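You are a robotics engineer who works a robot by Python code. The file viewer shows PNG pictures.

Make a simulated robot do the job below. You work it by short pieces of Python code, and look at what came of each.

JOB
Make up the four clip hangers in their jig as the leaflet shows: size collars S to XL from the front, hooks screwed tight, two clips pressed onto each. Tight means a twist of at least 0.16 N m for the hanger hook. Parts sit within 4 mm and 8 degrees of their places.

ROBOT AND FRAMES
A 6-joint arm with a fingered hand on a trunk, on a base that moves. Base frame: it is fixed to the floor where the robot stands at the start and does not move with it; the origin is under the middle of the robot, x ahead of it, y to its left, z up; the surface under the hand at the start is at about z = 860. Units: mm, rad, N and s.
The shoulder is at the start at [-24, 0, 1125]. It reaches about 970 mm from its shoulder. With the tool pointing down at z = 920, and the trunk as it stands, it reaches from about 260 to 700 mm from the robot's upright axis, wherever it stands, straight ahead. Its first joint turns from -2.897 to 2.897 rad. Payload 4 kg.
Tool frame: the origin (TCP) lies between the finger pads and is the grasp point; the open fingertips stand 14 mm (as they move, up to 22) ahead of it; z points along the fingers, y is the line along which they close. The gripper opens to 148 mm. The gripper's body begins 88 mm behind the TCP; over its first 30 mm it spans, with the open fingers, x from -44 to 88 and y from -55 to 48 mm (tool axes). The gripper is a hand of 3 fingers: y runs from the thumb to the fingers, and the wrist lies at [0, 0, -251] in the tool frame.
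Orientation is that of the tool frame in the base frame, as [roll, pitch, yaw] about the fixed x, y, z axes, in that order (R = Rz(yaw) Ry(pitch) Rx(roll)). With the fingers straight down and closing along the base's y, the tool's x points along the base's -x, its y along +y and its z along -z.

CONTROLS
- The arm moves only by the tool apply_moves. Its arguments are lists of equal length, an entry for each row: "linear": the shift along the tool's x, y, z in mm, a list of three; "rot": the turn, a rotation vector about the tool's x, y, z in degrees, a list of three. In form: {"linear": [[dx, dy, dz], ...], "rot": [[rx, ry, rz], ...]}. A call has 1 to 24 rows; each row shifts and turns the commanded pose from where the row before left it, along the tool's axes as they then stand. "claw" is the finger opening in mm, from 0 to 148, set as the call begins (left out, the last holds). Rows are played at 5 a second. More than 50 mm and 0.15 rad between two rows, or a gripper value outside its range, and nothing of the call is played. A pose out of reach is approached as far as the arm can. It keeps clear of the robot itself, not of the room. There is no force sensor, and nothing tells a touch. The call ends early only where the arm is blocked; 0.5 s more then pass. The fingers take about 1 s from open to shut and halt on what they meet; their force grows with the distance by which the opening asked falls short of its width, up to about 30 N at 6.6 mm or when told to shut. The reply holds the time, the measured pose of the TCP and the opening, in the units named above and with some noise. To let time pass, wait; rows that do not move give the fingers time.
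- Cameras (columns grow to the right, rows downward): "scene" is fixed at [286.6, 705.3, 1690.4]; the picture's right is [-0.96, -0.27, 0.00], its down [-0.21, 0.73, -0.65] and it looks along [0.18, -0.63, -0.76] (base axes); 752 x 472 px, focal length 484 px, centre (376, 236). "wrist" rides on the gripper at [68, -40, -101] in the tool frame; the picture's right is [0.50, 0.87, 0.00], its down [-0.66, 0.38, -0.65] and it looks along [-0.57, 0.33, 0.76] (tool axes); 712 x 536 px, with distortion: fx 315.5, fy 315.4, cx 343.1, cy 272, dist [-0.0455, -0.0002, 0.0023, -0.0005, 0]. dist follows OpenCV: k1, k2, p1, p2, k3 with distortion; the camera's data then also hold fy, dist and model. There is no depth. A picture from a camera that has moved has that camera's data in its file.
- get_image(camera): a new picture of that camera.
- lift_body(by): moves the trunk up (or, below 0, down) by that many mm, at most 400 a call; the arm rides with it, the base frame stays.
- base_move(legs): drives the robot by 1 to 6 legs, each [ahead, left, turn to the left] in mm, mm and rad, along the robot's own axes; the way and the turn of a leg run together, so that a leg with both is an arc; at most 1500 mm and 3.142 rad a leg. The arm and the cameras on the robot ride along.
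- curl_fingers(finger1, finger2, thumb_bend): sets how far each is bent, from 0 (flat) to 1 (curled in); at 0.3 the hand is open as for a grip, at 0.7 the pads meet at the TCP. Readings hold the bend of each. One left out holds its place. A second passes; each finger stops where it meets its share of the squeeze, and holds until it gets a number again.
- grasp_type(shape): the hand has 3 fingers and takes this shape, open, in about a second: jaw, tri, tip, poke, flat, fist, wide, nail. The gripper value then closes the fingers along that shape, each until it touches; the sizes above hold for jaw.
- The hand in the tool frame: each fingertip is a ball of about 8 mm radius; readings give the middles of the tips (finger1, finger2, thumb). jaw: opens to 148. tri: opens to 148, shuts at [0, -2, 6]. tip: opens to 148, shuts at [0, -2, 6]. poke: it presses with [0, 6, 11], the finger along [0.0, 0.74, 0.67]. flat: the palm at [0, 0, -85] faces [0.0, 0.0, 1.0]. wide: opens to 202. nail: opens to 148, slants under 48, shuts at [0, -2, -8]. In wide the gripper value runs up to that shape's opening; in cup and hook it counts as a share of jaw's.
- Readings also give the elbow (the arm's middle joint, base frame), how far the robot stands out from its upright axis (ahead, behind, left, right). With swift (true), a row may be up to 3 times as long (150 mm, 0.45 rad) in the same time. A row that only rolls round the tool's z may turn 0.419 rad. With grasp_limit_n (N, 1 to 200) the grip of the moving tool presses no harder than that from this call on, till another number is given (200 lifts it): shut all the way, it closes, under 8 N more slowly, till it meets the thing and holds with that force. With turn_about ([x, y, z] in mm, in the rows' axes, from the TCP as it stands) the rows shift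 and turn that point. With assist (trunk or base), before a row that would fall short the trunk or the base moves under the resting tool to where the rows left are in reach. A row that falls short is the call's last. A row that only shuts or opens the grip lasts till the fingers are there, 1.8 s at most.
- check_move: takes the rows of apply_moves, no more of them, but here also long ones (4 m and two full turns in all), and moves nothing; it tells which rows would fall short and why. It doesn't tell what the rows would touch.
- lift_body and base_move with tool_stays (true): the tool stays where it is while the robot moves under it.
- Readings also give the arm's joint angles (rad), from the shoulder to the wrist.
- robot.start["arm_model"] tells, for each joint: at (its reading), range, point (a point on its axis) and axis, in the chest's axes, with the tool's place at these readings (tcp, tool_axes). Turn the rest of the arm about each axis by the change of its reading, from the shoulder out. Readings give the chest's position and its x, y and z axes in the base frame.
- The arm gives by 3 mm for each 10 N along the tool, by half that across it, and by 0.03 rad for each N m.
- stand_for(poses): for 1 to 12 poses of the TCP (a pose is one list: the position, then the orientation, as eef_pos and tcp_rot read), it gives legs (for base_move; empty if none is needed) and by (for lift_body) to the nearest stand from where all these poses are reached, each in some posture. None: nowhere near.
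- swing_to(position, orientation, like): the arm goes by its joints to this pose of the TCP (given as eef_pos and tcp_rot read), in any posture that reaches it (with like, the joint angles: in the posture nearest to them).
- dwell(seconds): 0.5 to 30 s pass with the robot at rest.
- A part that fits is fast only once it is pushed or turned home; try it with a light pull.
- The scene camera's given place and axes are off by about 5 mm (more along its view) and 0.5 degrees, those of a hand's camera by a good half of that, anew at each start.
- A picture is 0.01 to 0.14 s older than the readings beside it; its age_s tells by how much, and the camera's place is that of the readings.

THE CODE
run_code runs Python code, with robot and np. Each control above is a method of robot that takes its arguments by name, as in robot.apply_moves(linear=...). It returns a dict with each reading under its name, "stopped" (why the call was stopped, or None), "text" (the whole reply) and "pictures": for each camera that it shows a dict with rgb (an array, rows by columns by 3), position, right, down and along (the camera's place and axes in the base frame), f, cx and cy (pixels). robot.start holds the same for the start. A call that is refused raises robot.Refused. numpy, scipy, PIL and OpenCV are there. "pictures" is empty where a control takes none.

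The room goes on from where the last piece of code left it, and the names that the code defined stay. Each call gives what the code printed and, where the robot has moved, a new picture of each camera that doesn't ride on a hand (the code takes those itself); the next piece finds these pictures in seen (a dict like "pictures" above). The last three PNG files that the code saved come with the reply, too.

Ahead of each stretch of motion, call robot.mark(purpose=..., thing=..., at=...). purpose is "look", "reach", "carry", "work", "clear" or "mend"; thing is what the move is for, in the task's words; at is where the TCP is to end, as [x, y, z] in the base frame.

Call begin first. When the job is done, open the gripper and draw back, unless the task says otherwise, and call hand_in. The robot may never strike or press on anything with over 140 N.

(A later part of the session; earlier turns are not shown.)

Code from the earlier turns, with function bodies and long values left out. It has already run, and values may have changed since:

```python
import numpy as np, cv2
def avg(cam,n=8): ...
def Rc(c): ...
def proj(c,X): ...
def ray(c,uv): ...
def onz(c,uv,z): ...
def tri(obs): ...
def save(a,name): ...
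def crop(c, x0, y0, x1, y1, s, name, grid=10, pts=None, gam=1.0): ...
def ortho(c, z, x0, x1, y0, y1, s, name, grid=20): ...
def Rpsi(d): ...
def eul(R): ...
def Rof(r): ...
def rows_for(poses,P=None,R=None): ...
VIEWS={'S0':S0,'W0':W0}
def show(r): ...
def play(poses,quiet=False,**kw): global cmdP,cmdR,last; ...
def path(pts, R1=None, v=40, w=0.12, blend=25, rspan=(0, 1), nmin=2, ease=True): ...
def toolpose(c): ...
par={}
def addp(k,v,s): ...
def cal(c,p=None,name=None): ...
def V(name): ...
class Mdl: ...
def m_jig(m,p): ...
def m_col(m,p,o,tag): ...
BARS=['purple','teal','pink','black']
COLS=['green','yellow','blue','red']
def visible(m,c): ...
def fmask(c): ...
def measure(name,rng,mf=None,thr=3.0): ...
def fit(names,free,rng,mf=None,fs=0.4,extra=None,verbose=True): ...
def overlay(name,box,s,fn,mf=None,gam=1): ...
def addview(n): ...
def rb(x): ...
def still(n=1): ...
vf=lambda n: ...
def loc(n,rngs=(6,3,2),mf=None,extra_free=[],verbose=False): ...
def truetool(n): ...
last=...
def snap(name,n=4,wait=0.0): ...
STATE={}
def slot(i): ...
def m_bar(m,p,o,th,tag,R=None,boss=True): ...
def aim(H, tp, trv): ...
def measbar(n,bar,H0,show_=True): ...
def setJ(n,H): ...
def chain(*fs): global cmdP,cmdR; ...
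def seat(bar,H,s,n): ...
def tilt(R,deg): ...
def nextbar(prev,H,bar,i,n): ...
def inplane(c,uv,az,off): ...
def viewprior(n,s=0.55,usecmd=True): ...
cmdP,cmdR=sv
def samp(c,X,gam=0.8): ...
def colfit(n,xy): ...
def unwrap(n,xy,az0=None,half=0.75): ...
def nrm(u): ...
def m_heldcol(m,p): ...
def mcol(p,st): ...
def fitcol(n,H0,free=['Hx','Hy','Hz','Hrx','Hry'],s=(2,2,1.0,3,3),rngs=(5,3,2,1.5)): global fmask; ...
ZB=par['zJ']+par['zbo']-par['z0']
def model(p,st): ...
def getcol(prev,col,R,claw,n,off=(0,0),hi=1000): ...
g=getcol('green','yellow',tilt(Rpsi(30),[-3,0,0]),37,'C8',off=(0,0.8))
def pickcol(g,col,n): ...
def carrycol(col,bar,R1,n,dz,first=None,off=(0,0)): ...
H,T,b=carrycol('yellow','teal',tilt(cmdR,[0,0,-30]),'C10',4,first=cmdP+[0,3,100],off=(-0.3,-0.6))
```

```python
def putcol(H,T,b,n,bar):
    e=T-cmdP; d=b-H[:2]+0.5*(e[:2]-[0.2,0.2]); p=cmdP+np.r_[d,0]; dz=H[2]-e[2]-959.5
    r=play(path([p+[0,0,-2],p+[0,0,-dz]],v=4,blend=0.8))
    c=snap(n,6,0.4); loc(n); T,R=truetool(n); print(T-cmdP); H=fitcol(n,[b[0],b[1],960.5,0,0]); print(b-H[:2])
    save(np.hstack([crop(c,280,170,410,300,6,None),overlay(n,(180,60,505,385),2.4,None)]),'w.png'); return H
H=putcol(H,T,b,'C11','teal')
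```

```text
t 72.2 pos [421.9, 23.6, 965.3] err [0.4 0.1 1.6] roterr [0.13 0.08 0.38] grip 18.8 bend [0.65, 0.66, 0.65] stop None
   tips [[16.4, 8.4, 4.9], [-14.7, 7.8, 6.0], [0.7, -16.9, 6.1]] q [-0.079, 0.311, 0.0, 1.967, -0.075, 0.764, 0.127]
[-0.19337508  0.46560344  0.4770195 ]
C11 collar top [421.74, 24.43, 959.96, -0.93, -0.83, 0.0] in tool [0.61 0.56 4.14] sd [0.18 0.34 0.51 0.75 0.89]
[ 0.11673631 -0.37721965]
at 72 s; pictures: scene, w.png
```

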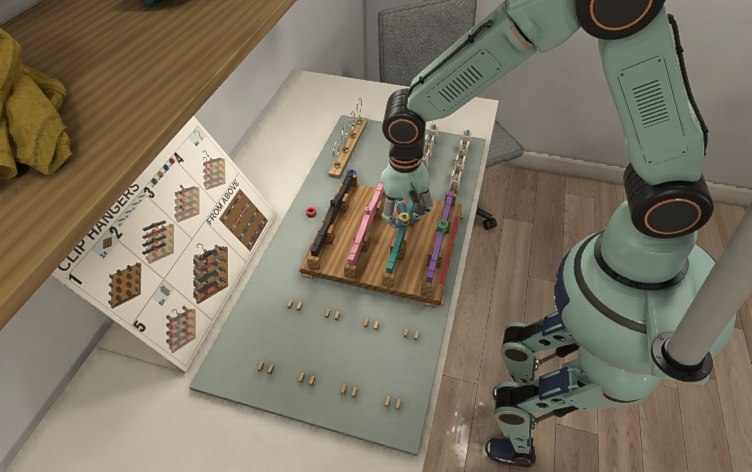

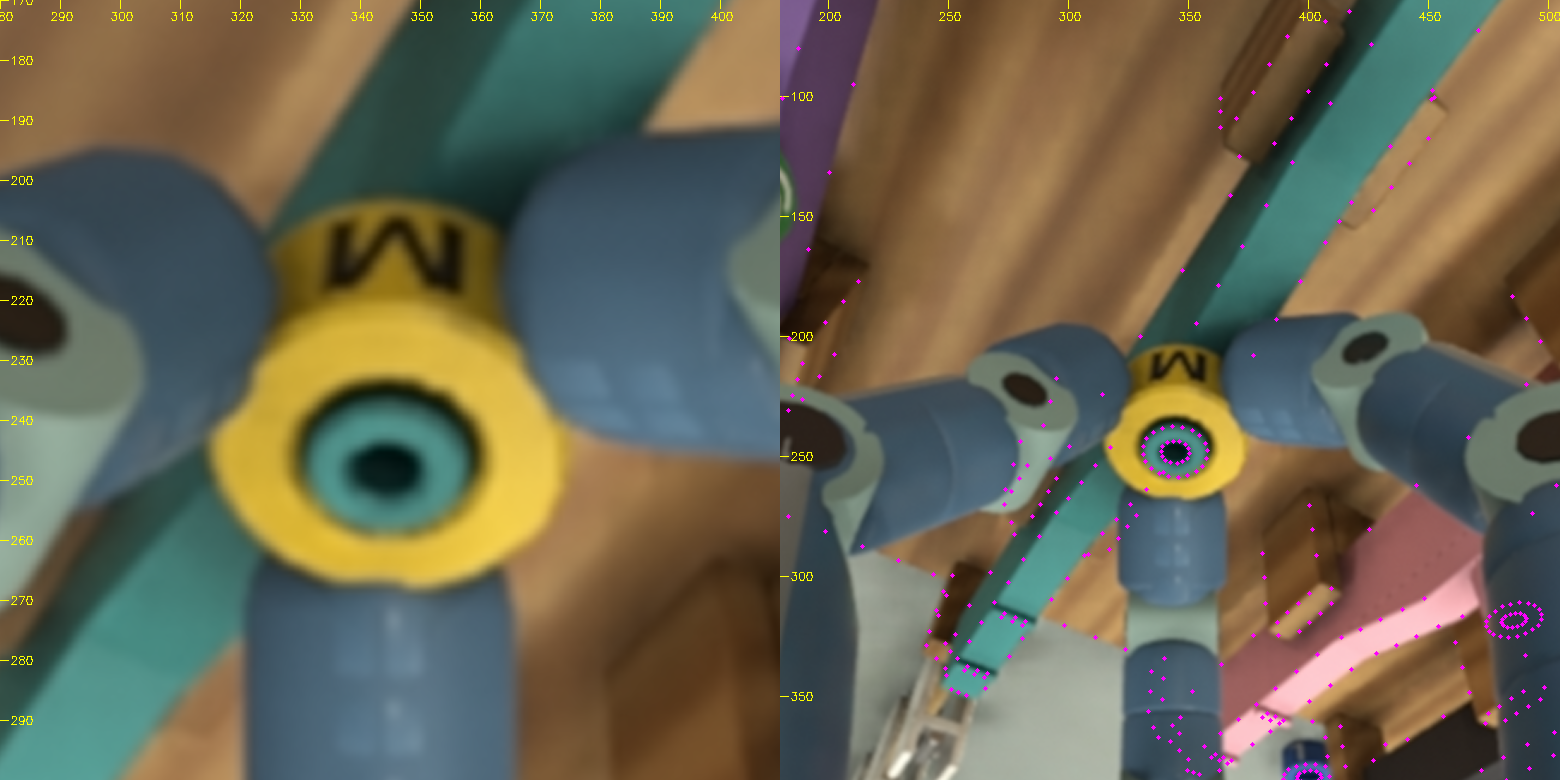

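```python
obs={0:{'S0':(337,164.7),'W0':(176.5,252.5),'W1':(201.5,344),'B9':(293.5,372),'B11':(291,378.5)},
 1:{'S0':(345,149.4),'W1':(164.5,348.5),'B9':(269.5,400),'B11':(267,403)},2:{'S0':(352.3,134.8),'B9':(250,422.5),'B11':(248.5,422)},3:{'S0':(359.2,121.3),'W0':(32.5,197)}}
for k,o in obs.items():
    X,r_=tri([(V(n),uv) for n,uv in o.items()]); print(k,X.round(1),np.array(r_).tolist())
def planeview(n,x,y0,y1,z0,z1,s):
    Y,Z=np.meshgrid(y1-np.arange(int((y1-y0)*s))/s,z1-np.arange(int((z1-z0)*s))/s)
    im=samp(V(n),np.dstack([0*Y+x,Y,Z]),1.0).astype(np.uint8).copy()
    for z in range(int(np.ceil(z0/10))*10,z1,10): cv2.line(im,(0,int((z1-z)*s)),(8,int((z1-z)*s)),(255,0,0),1); cv2.putText(im,str(z),(10,int((z1-z)*s)+4),0,0.4,(255,0,0),1)
    for y in range(int(np.ceil(y0/10))*10,y1,10): cv2.line(im,(int((y1-y)*s),0),(int((y1-y)*s),8),(255,0,0),1); cv2.putText(im,str(y),(int((y1-y)*s)-15,20),0,0.4,(255,0,0),1)
    return im
save(np.hstack([planeview(n,640.8,-210,-135,865,980,7) for n in ('W0','W1','B1')]),'w.png')
crop(V('B9'),220,330,340,460,9,'w2.png');
```

```text
0 [ 641.4 -171.3  887.3] [[-0.0, 0.0], [-0.1, -0.2], [0.4, -0.4], [0.1, 0.4], [-0.2, 0.5]]
1 [ 641.2 -235.2  887.4] [[-0.1, -0.1], [0.0, 0.1], [-0.3, -0.0], [0.0, -0.2]]
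2 [ 641.2 -298.4  888.4] [[-0.1, -0.0], [-0.2, -0.0], [-0.0, -0.1]]
3 [ 641.4 -363.2  887.8] [[-0.1, -0.2], [0.4, -0.2]]
at 72 s; pictures: w.png, w2.png
```

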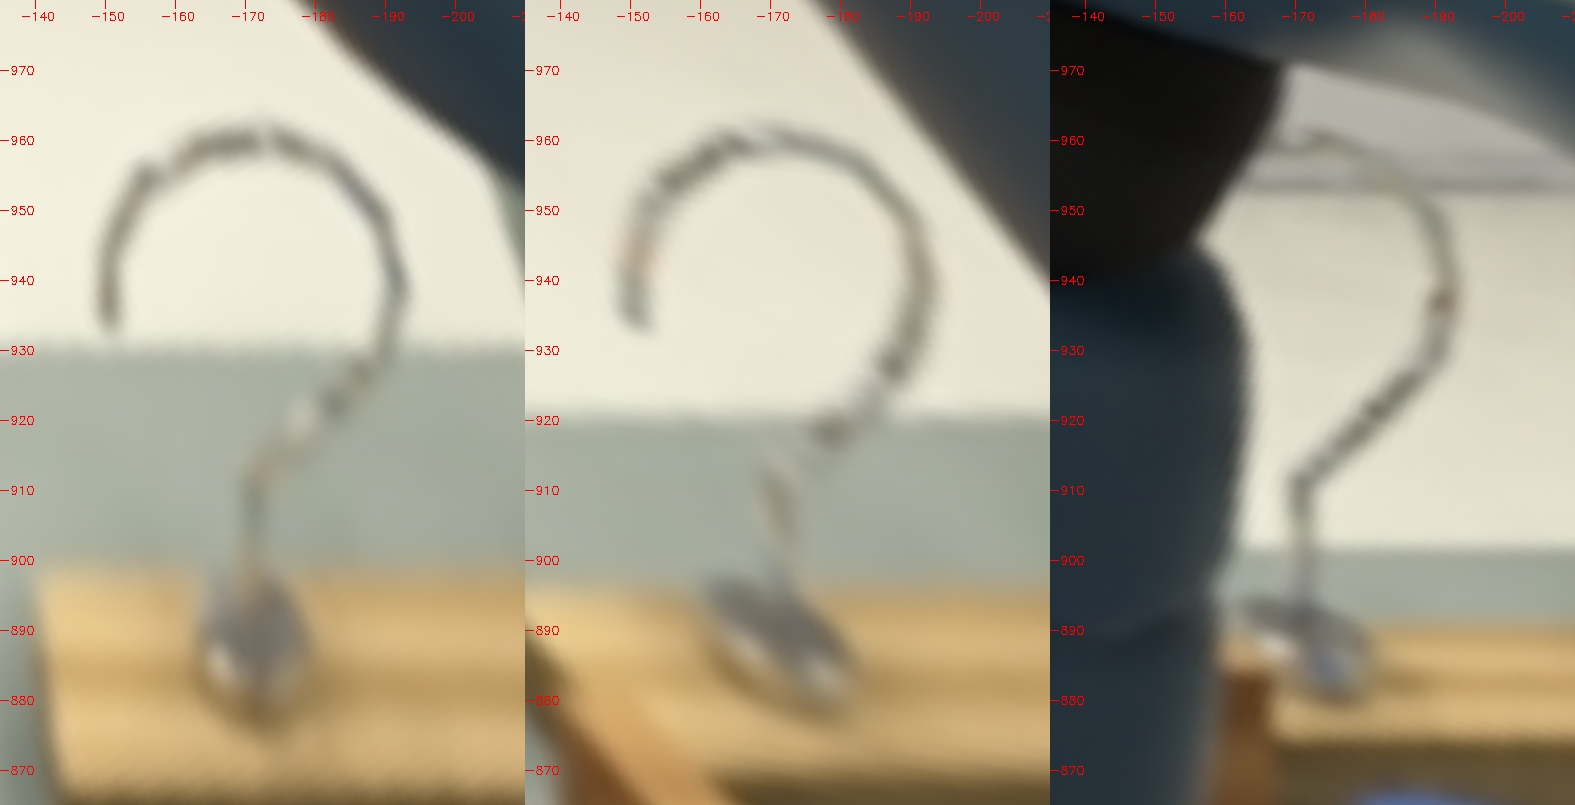

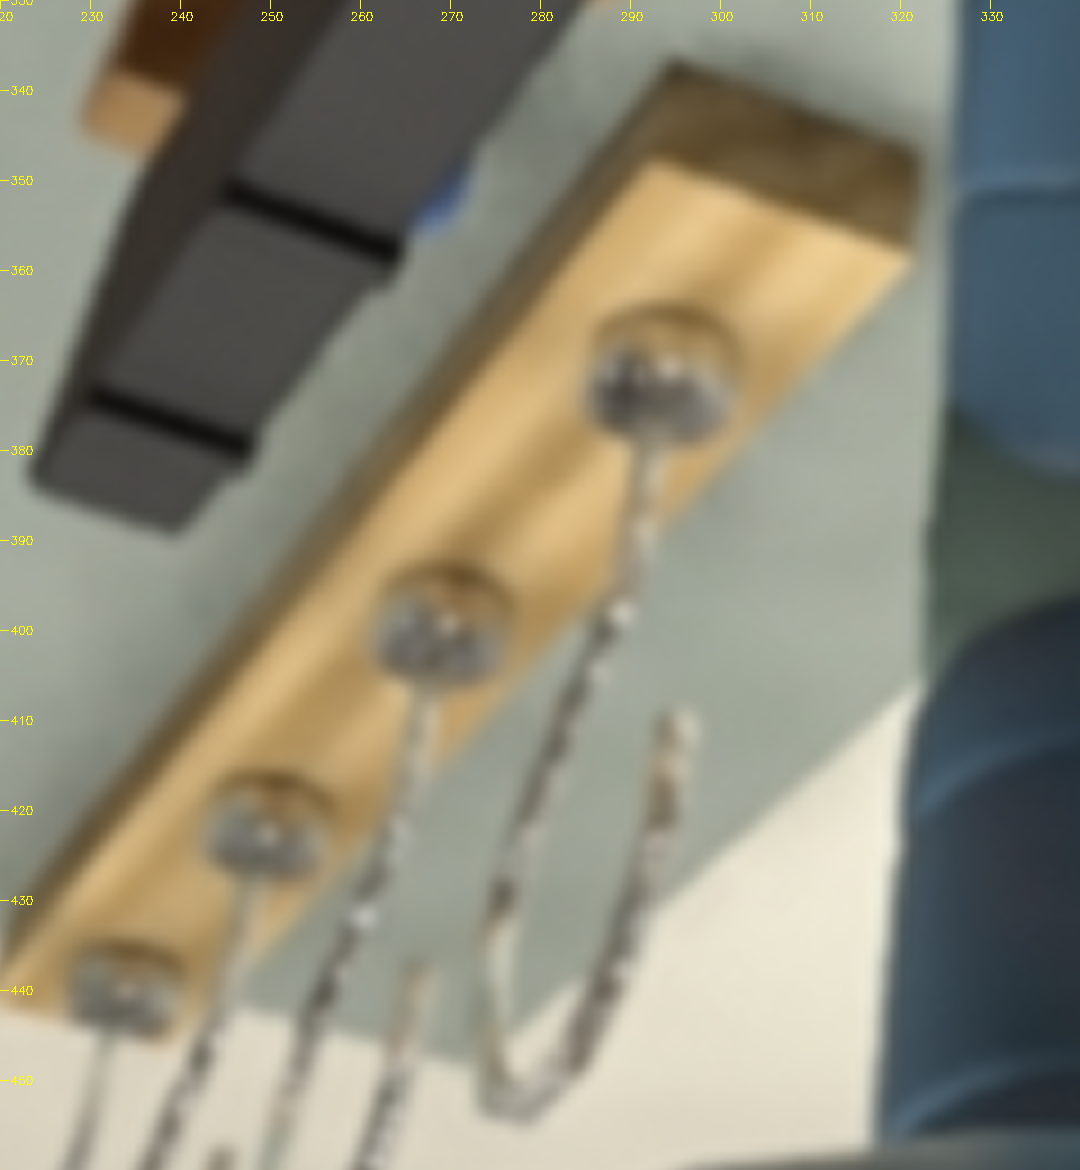

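```python
for nm,o in dict(tl={'B9':(292,348),'S0':(338.7,174.6),'W0':(200,251.5)},tr={'B9':(321.5,358.8),'S0':(327.9,172.5),'W0':(196,264.5),'W1':(224.8,344)},bl={'B9':(295,336.5),'S0':(339.3,178.6),'W0':(202,245.8)}).items():
    X,r_=tri([(V(n),uv) for n,uv in o.items()]); print(nm,X.round(1),np.array(r_).tolist())
```

```text
tl [ 626.1 -141.2  883.5] [[0.6, -0.1], [0.3, -0.0], [-0.1, 0.1]]
tr [ 655.3 -141.   883.3] [[-0.4, -0.8], [0.1, 0.1], [-0.4, 0.1], [0.3, 0.4]]
bl [ 626.8 -142.7  868.9] [[0.0, -0.2], [-0.0, -0.1], [0.1, -0.0]]
at 72 s; pictures: none, as the robot has not moved
```

```python
g=getcol('yellow','blue',Rpsi(-4),35,'C12',off=(-1.5,0),hi=1005)
crop(VIEWS['C12'],380,170,712,536,4,'w2.png');
```

```text
t 76.0 pos [599.1, -161.0, 912.6] err [-0.2  0.5  0.6] roterr [-0.   -0.03  0.23] grip 33.4 bend [0.6, 0.6, 0.61] stop None
   tips [[22.2, 12.4, 5.9], [-22.1, 12.8, 5.9], [0.6, -24.9, 6.0]] q [0.257, 0.833, 0.0, 1.152, 0.038, 1.03, -0.208]
[ 0.40782436  1.18804813 -0.3576973 ] 601.2278304229541 -160.95295879169504
at 76 s; pictures: scene, w.png, w2.png
```

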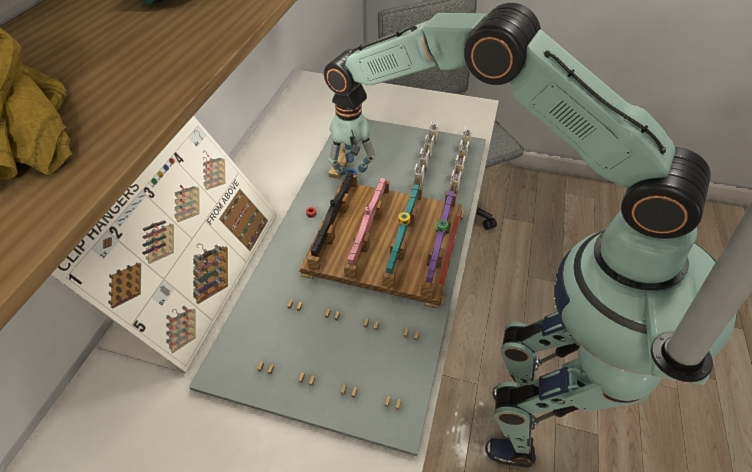

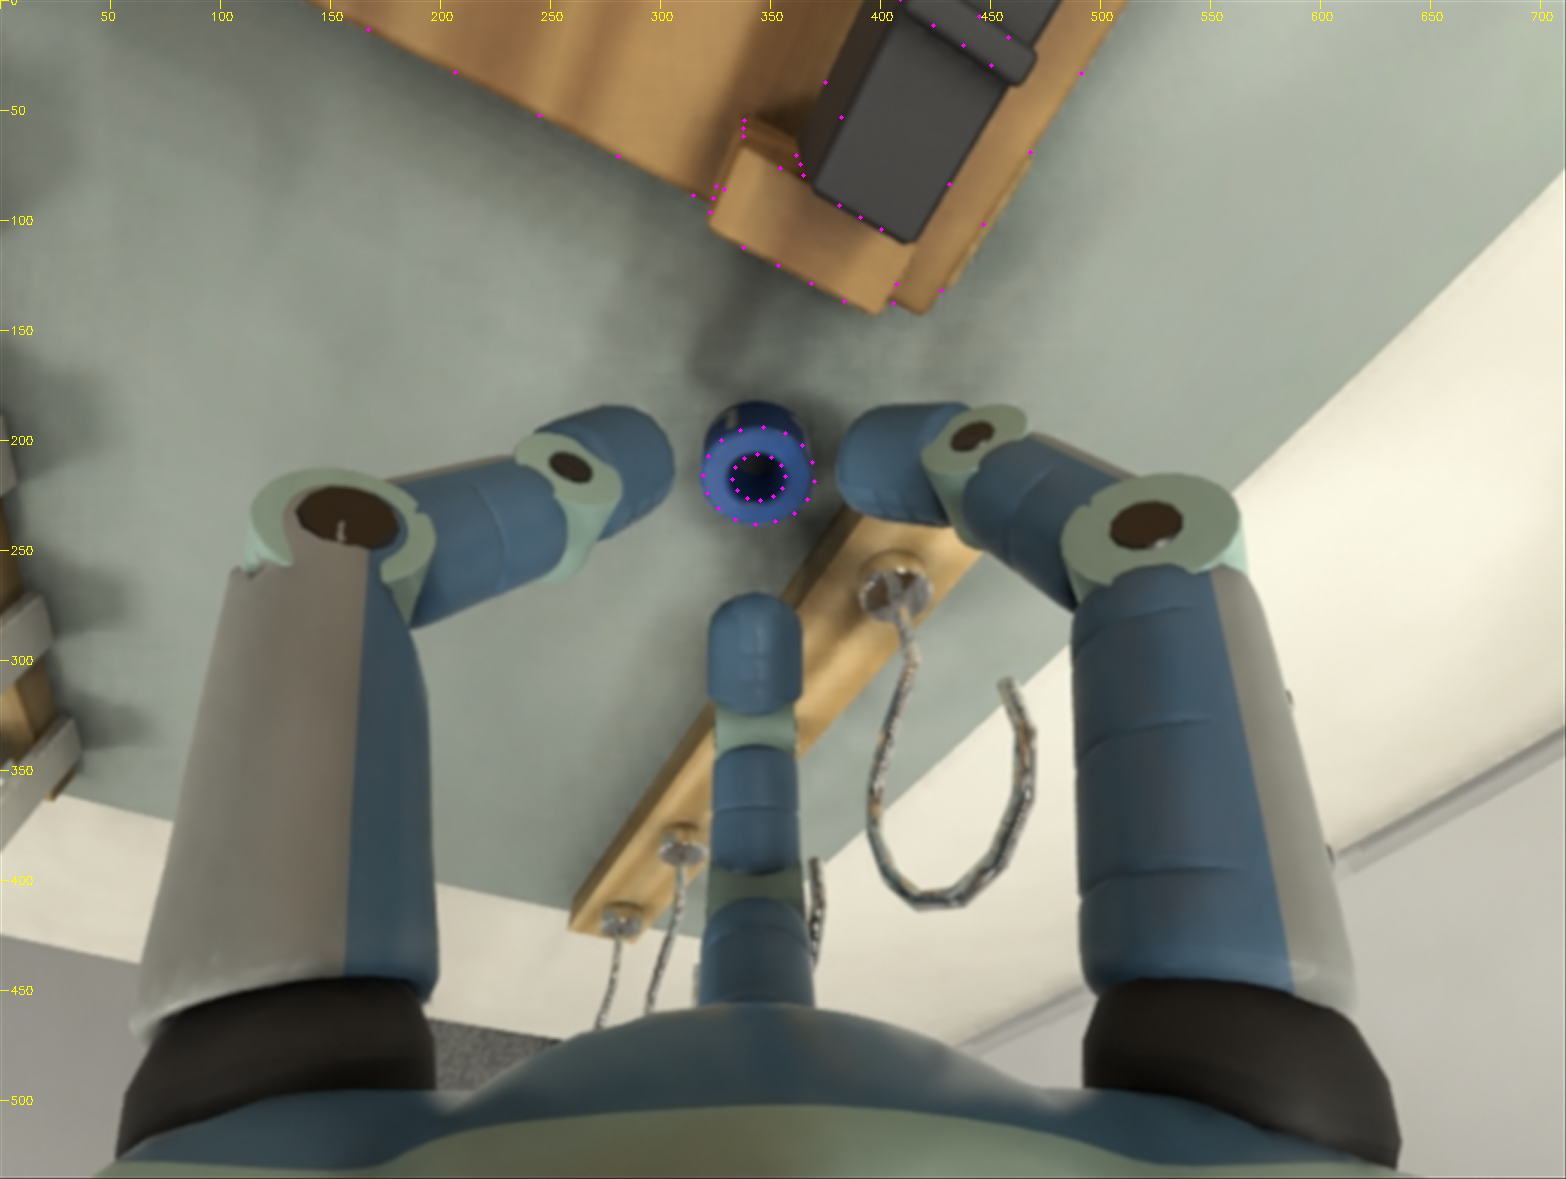

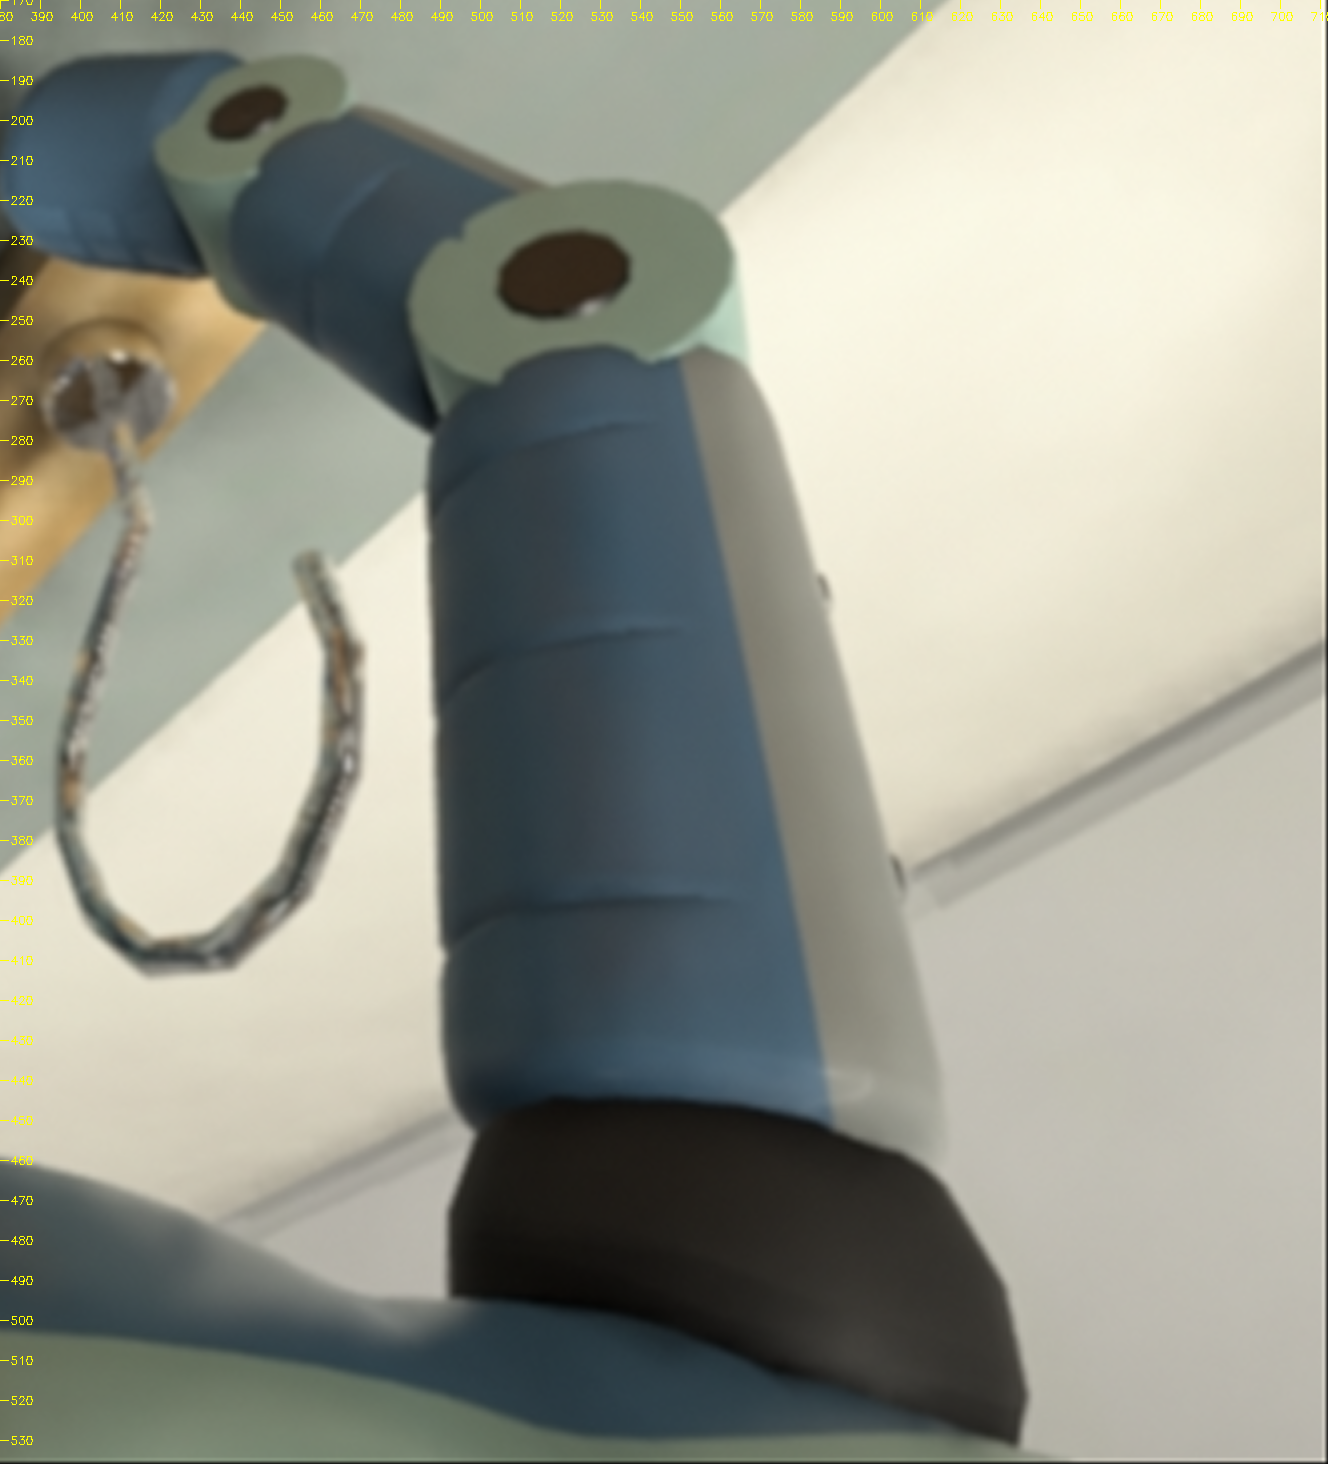

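```python
pickcol(np.array([599.5,-161.7,885.3]),'blue','C13')
crop(VIEWS['C13'],350,250,520,480,6,'w2.png');
```

```text
t 77.4 pos [599.3, -161.2, 887.4] err [-0.2  0.5  2.1] roterr [-0.01 -0.09  0.23] grip 34.0 bend [0.61, 0.6, 0.61] stop None
   tips [[22.2, 12.4, 5.9], [-22.1, 12.8, 5.9], [0.6, -24.9, 6.0]] q [0.255, 0.869, 0.0, 1.157, 0.04, 0.986, -0.209]
t 78.1 pos [599.1, -161.2, 887.9] err [-0.4  0.5  2.6] roterr [-0.01 -0.09  0.23] grip 16.8 bend [0.64, 0.64, 0.66] stop None
   tips [[15.8, 10.3, 6.9], [-17.3, 10.3, 7.7], [0.8, -16.9, 7.2]] q [0.255, 0.869, 0.0, 1.157, 0.04, 0.988, -0.209]
[-0.71205061  1.50198885  3.21145538]
C13 collar top [599.67, -159.98, 884.86, 0.87, -0.73, 0.0] in tool [0.28 0.86 3.66] sd [0.19 0.36 0.55 0.72 0.84]
at 78 s; pictures: scene, w.png, w2.png
```

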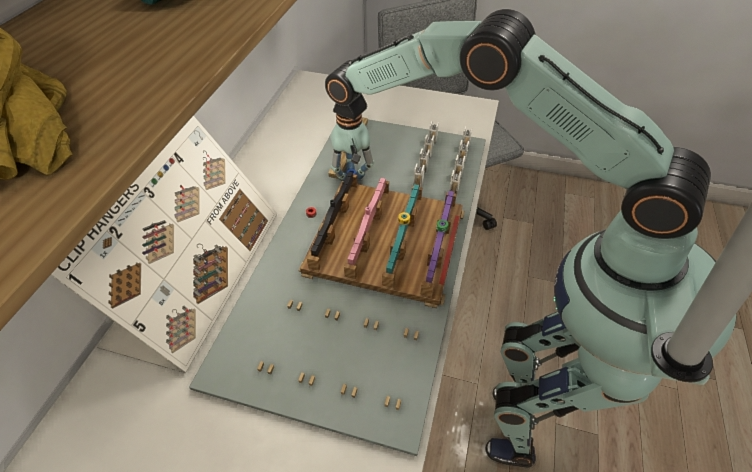

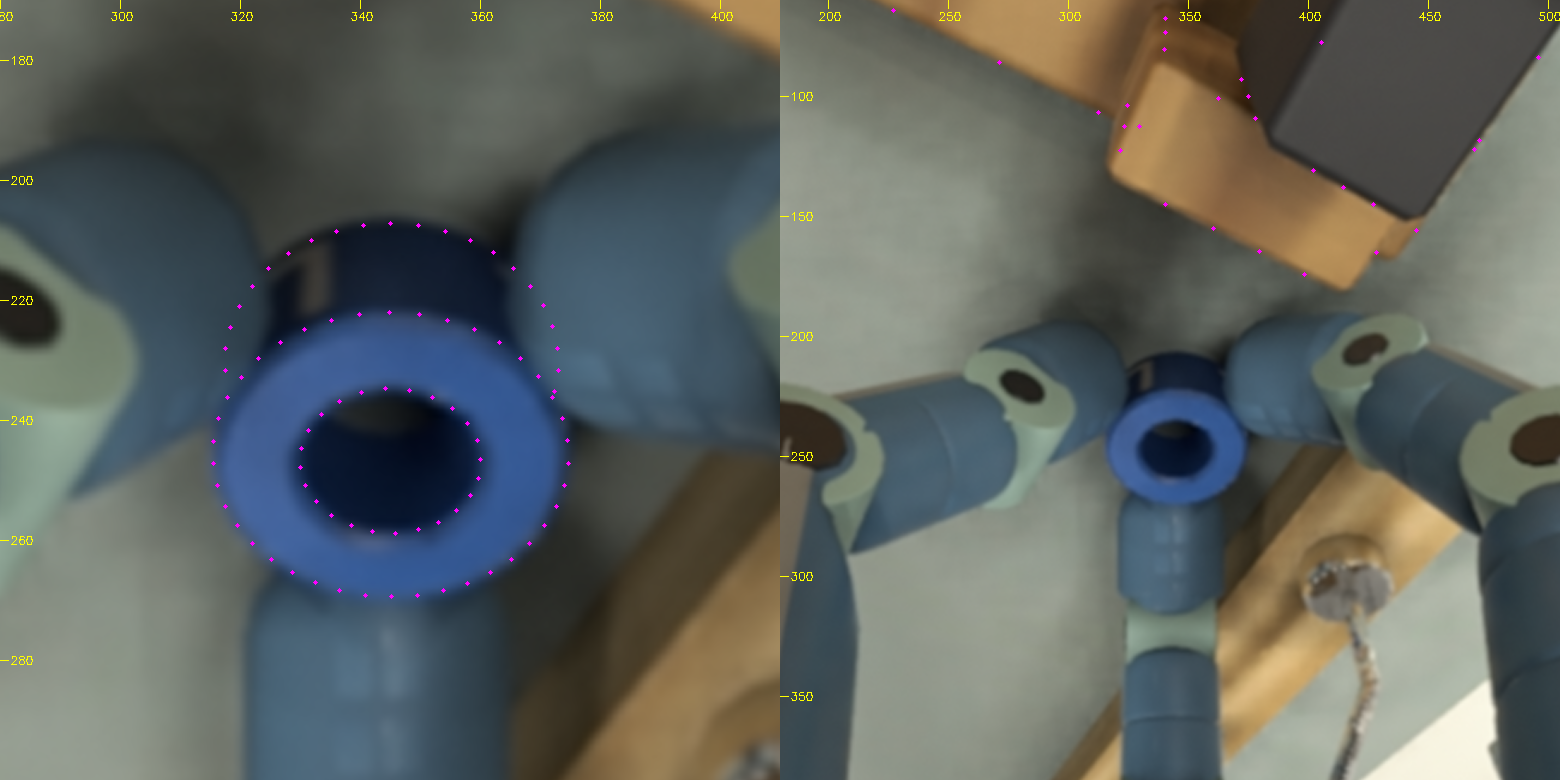

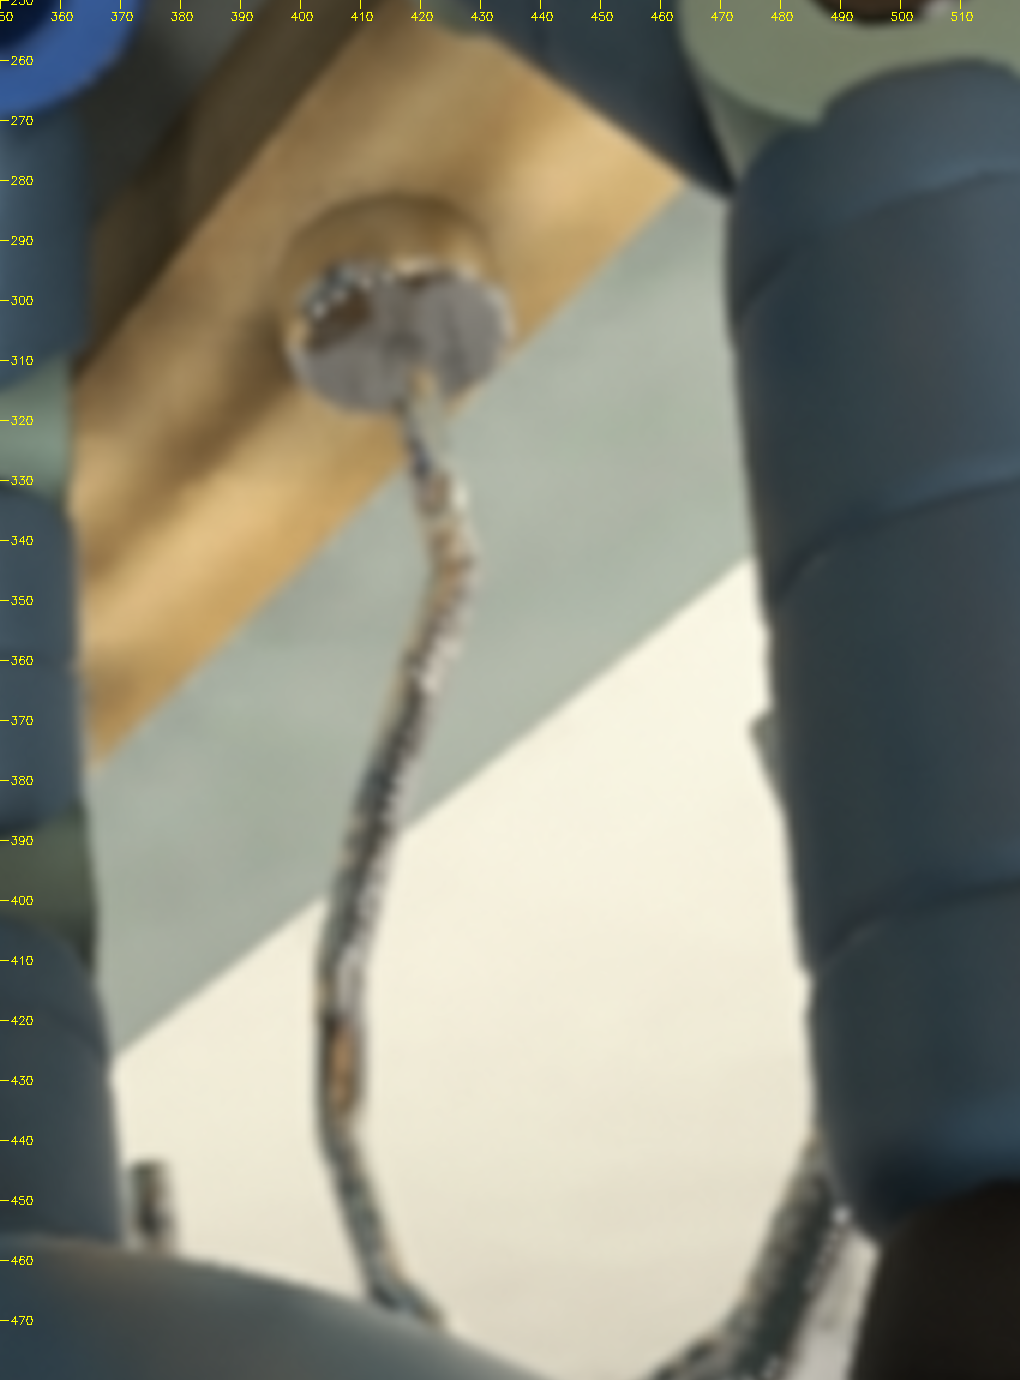

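```python
H,T,b=carrycol('blue','pink',Rpsi(0),'C14',3.5,first=cmdP+[-8,0,100],off=(-0.5,-0.3))
```

```text
t 80.8 pos [501.3, 24.6, 979.3] err [-0.1  0.9 -0.8] roterr [-0.11  0.26 -0.1 ] grip 18.9 bend [0.65, 0.65, 0.65] stop None
   tips [[15.0, 8.7, 4.8], [-16.4, 9.5, 6.0], [-0.7, -16.1, 6.4]] q [-0.047, 0.442, 0.0, 1.679, -0.009, 0.892, 0.058]
[ 0.42510175  0.47016884 -0.83070487] [501.73733839  23.94183161]
C14 collar top [502.52, 24.32, 976.78, 1.88, -0.14, 0.0] in tool [0.15 0.69 2.49] sd [0.2  0.32 0.5  0.71 0.84]
off [-0.77897456 -0.37754917]
at 81 s; pictures: scene, w.png
```

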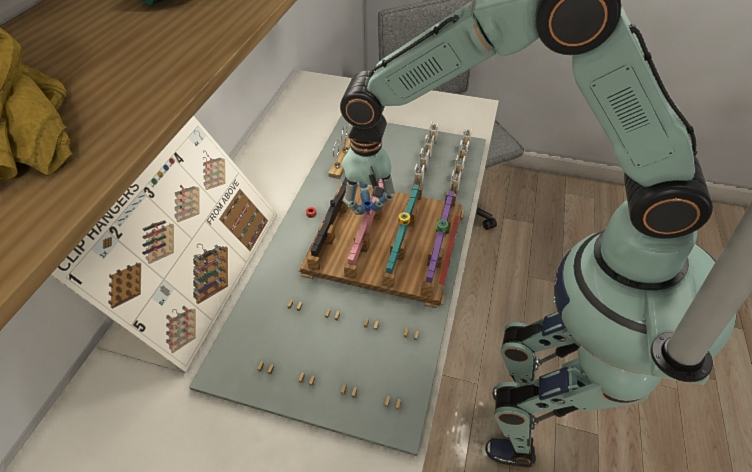

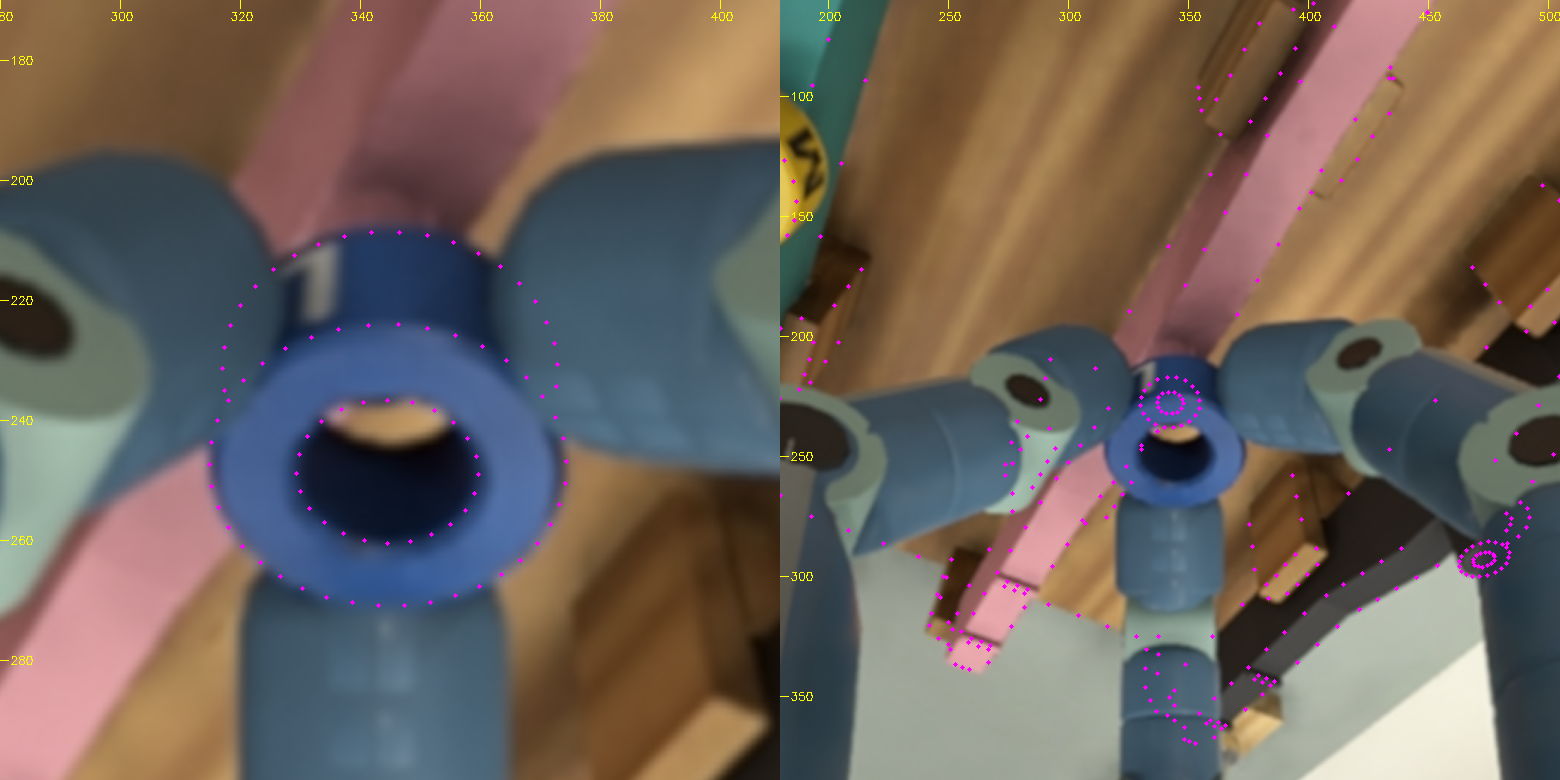

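```python
H[1]+=0.25
H=putcol(H,T,b,'C15','pink')
```

```text
t 82.6 pos [500.6, 24.2, 964.3] err [-0.1  1.   2.3] roterr [ 0.11 -0.09 -0.05] grip 18.6 bend [0.65, 0.65, 0.65] stop None
   tips [[15.0, 8.9, 6.2], [-15.4, 9.0, 6.1], [-0.7, -16.1, 6.4]] q [-0.047, 0.463, 0.0, 1.695, -0.009, 0.852, 0.056]
[0.61254426 1.11926136 1.51407368]
C15 collar top [502.25, 24.65, 960.7, -0.06, 0.51, 0.0] in tool [0.32 0.88 2.8 ] sd [0.2  0.32 0.5  0.76 0.91]
[-0.50908356 -0.71174184]
at 83 s; pictures: scene, w.png
```

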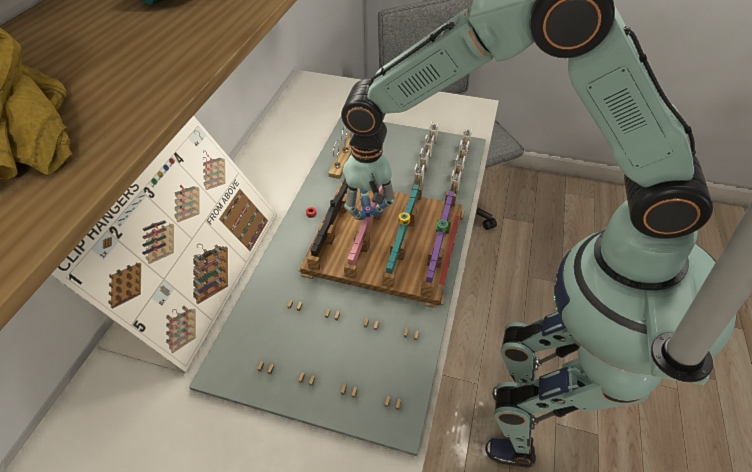

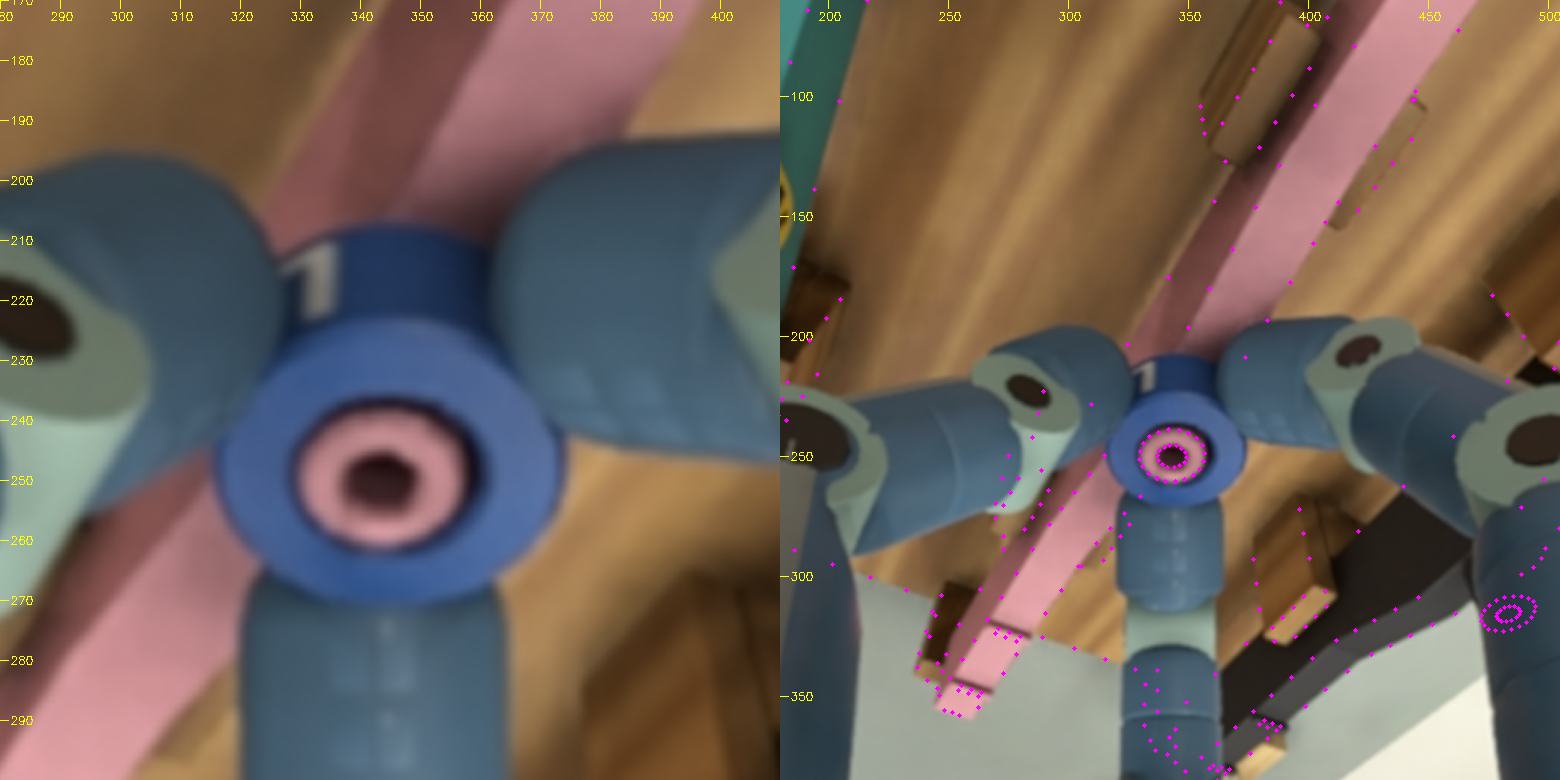

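```python
g=getcol('blue','red',Rpsi(-55),40,'C16',hi=1002)
```

```text
t 87.1 pos [650.6, -5.8, 912.4] err [-0.2  0.5  0.4] roterr [ 0.07 -0.16  0.24] grip 40.4 bend [0.59, 0.59, 0.59] stop None
   tips [[24.4, 14.0, 5.9], [-25.5, 14.3, 6.4], [0.5, -27.9, 6.1]] q [0.01, 0.929, 0.0, 0.948, 0.005, 1.131, 0.942]
[-0.185506    0.91872749 -0.54621447] 651.3023481000971 -5.786237567998858
at 87 s; pictures: scene, w.png
```

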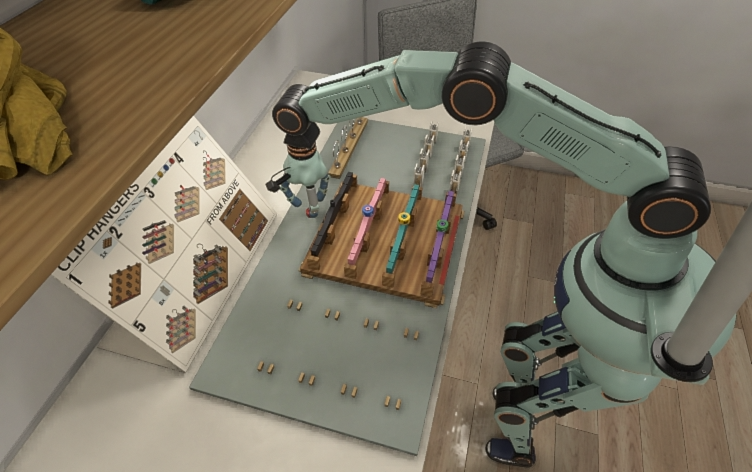

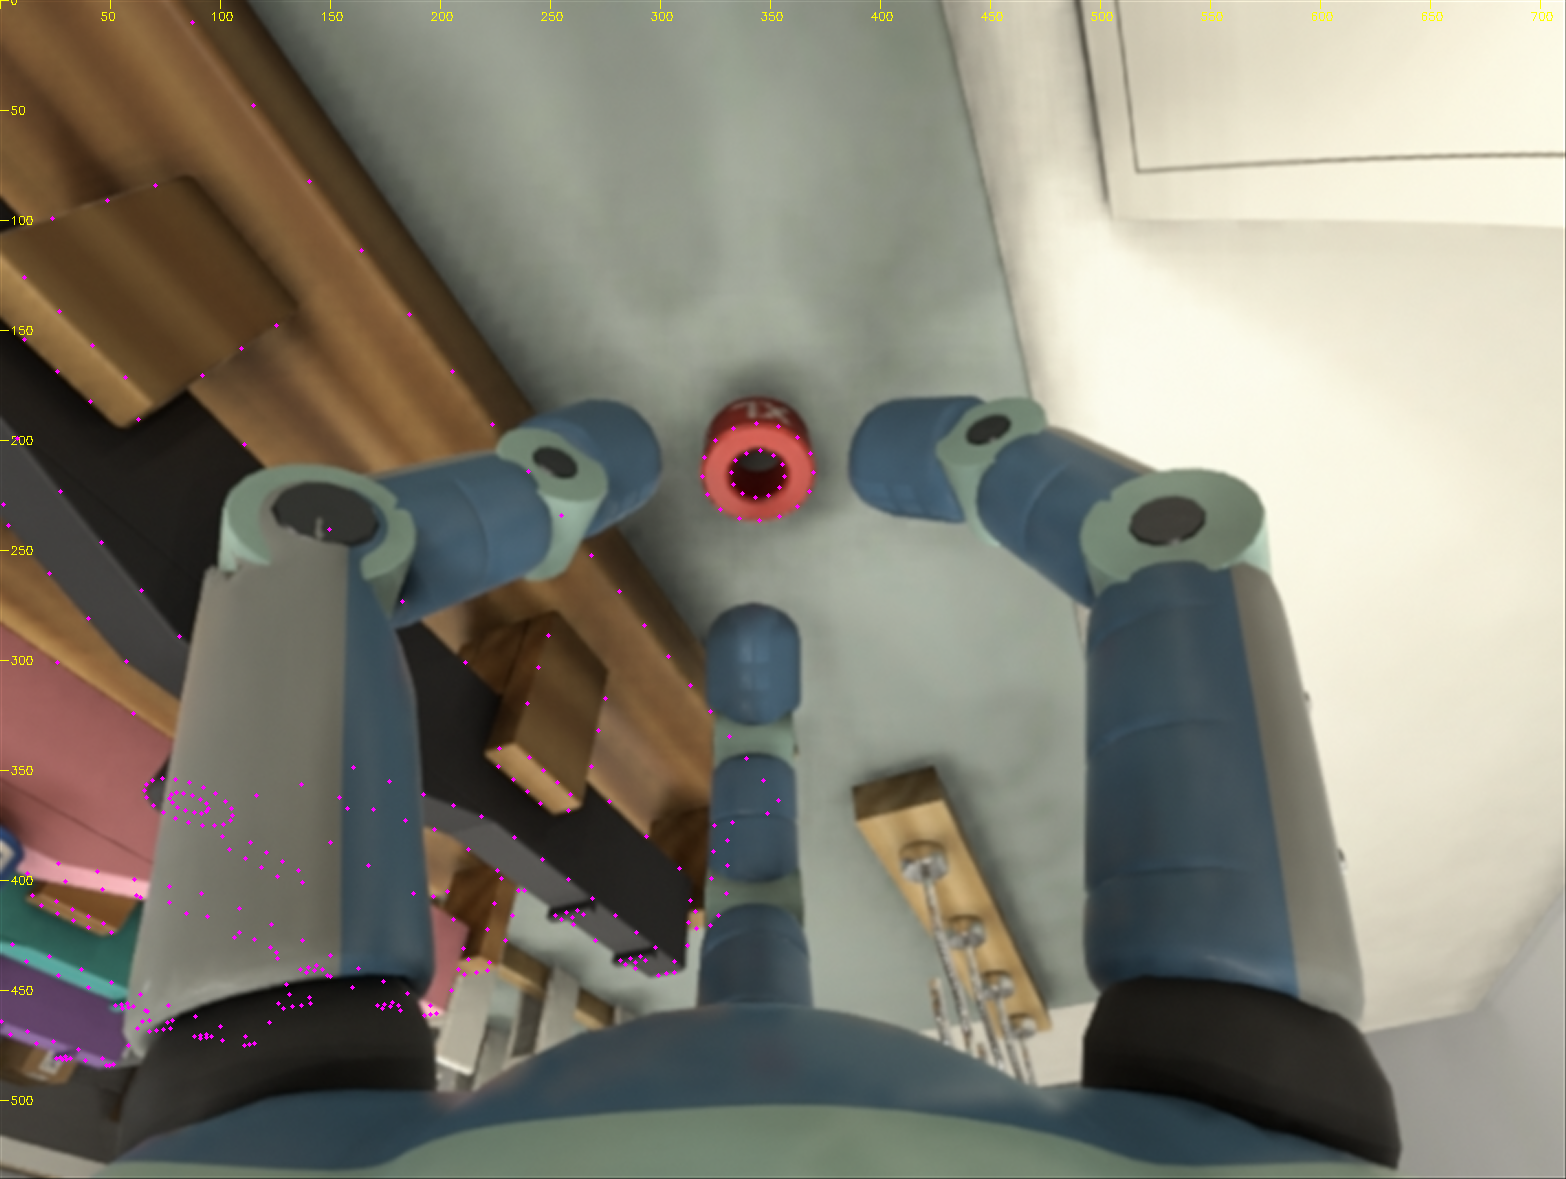

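```python
pickcol(np.array([651.2,-6.4,885.5]),'red','C17')
assert 15<last['grip_width']<26
H,T,b=carrycol('red','black',Rpsi(0),'C18',3,first=cmdP+[0,0,108],off=(-0.2,-0.4))
```

```text
t 88.4 pos [651.3, -5.6, 887.3] err [0.1 0.8 1.8] roterr [ 0.07 -0.16  0.24] grip 40.6 bend [0.59, 0.59, 0.59] stop None
   tips [[24.4, 14.0, 5.9], [-25.5, 14.3, 6.4], [0.5, -27.9, 6.1]] q [0.009, 0.967, 0.0, 0.948, 0.003, 1.093, 0.944]
t 89.1 pos [651.2, -5.2, 887.3] err [0.  1.2 1.8] roterr [ 0.14 -0.25  0.24] grip 26.8 bend [0.63, 0.62, 0.63] stop None
   tips [[18.8, 11.3, 6.5], [-19.4, 10.8, 5.7], [0.3, -19.8, 5.7]] q [0.009, 0.965, 0.0, 0.948, 0.005, 1.091, 0.942]
[-0.02043126  1.28919637  0.23601505]
C17 collar top [651.49, -4.92, 884.03, 1.66, -0.59, 0.0] in tool [0.35 0.03 1.71] sd [0.13 0.28 0.43 0.58 0.66]
Traceback (most recent call last):
  File "code52", line 3, in <module>
    assert 15<last['grip_width']<26
           ^^^^^^^^^^^^^^^^^^^^^^^^
AssertionError
at 89 s; pictures: scene, w.png
```

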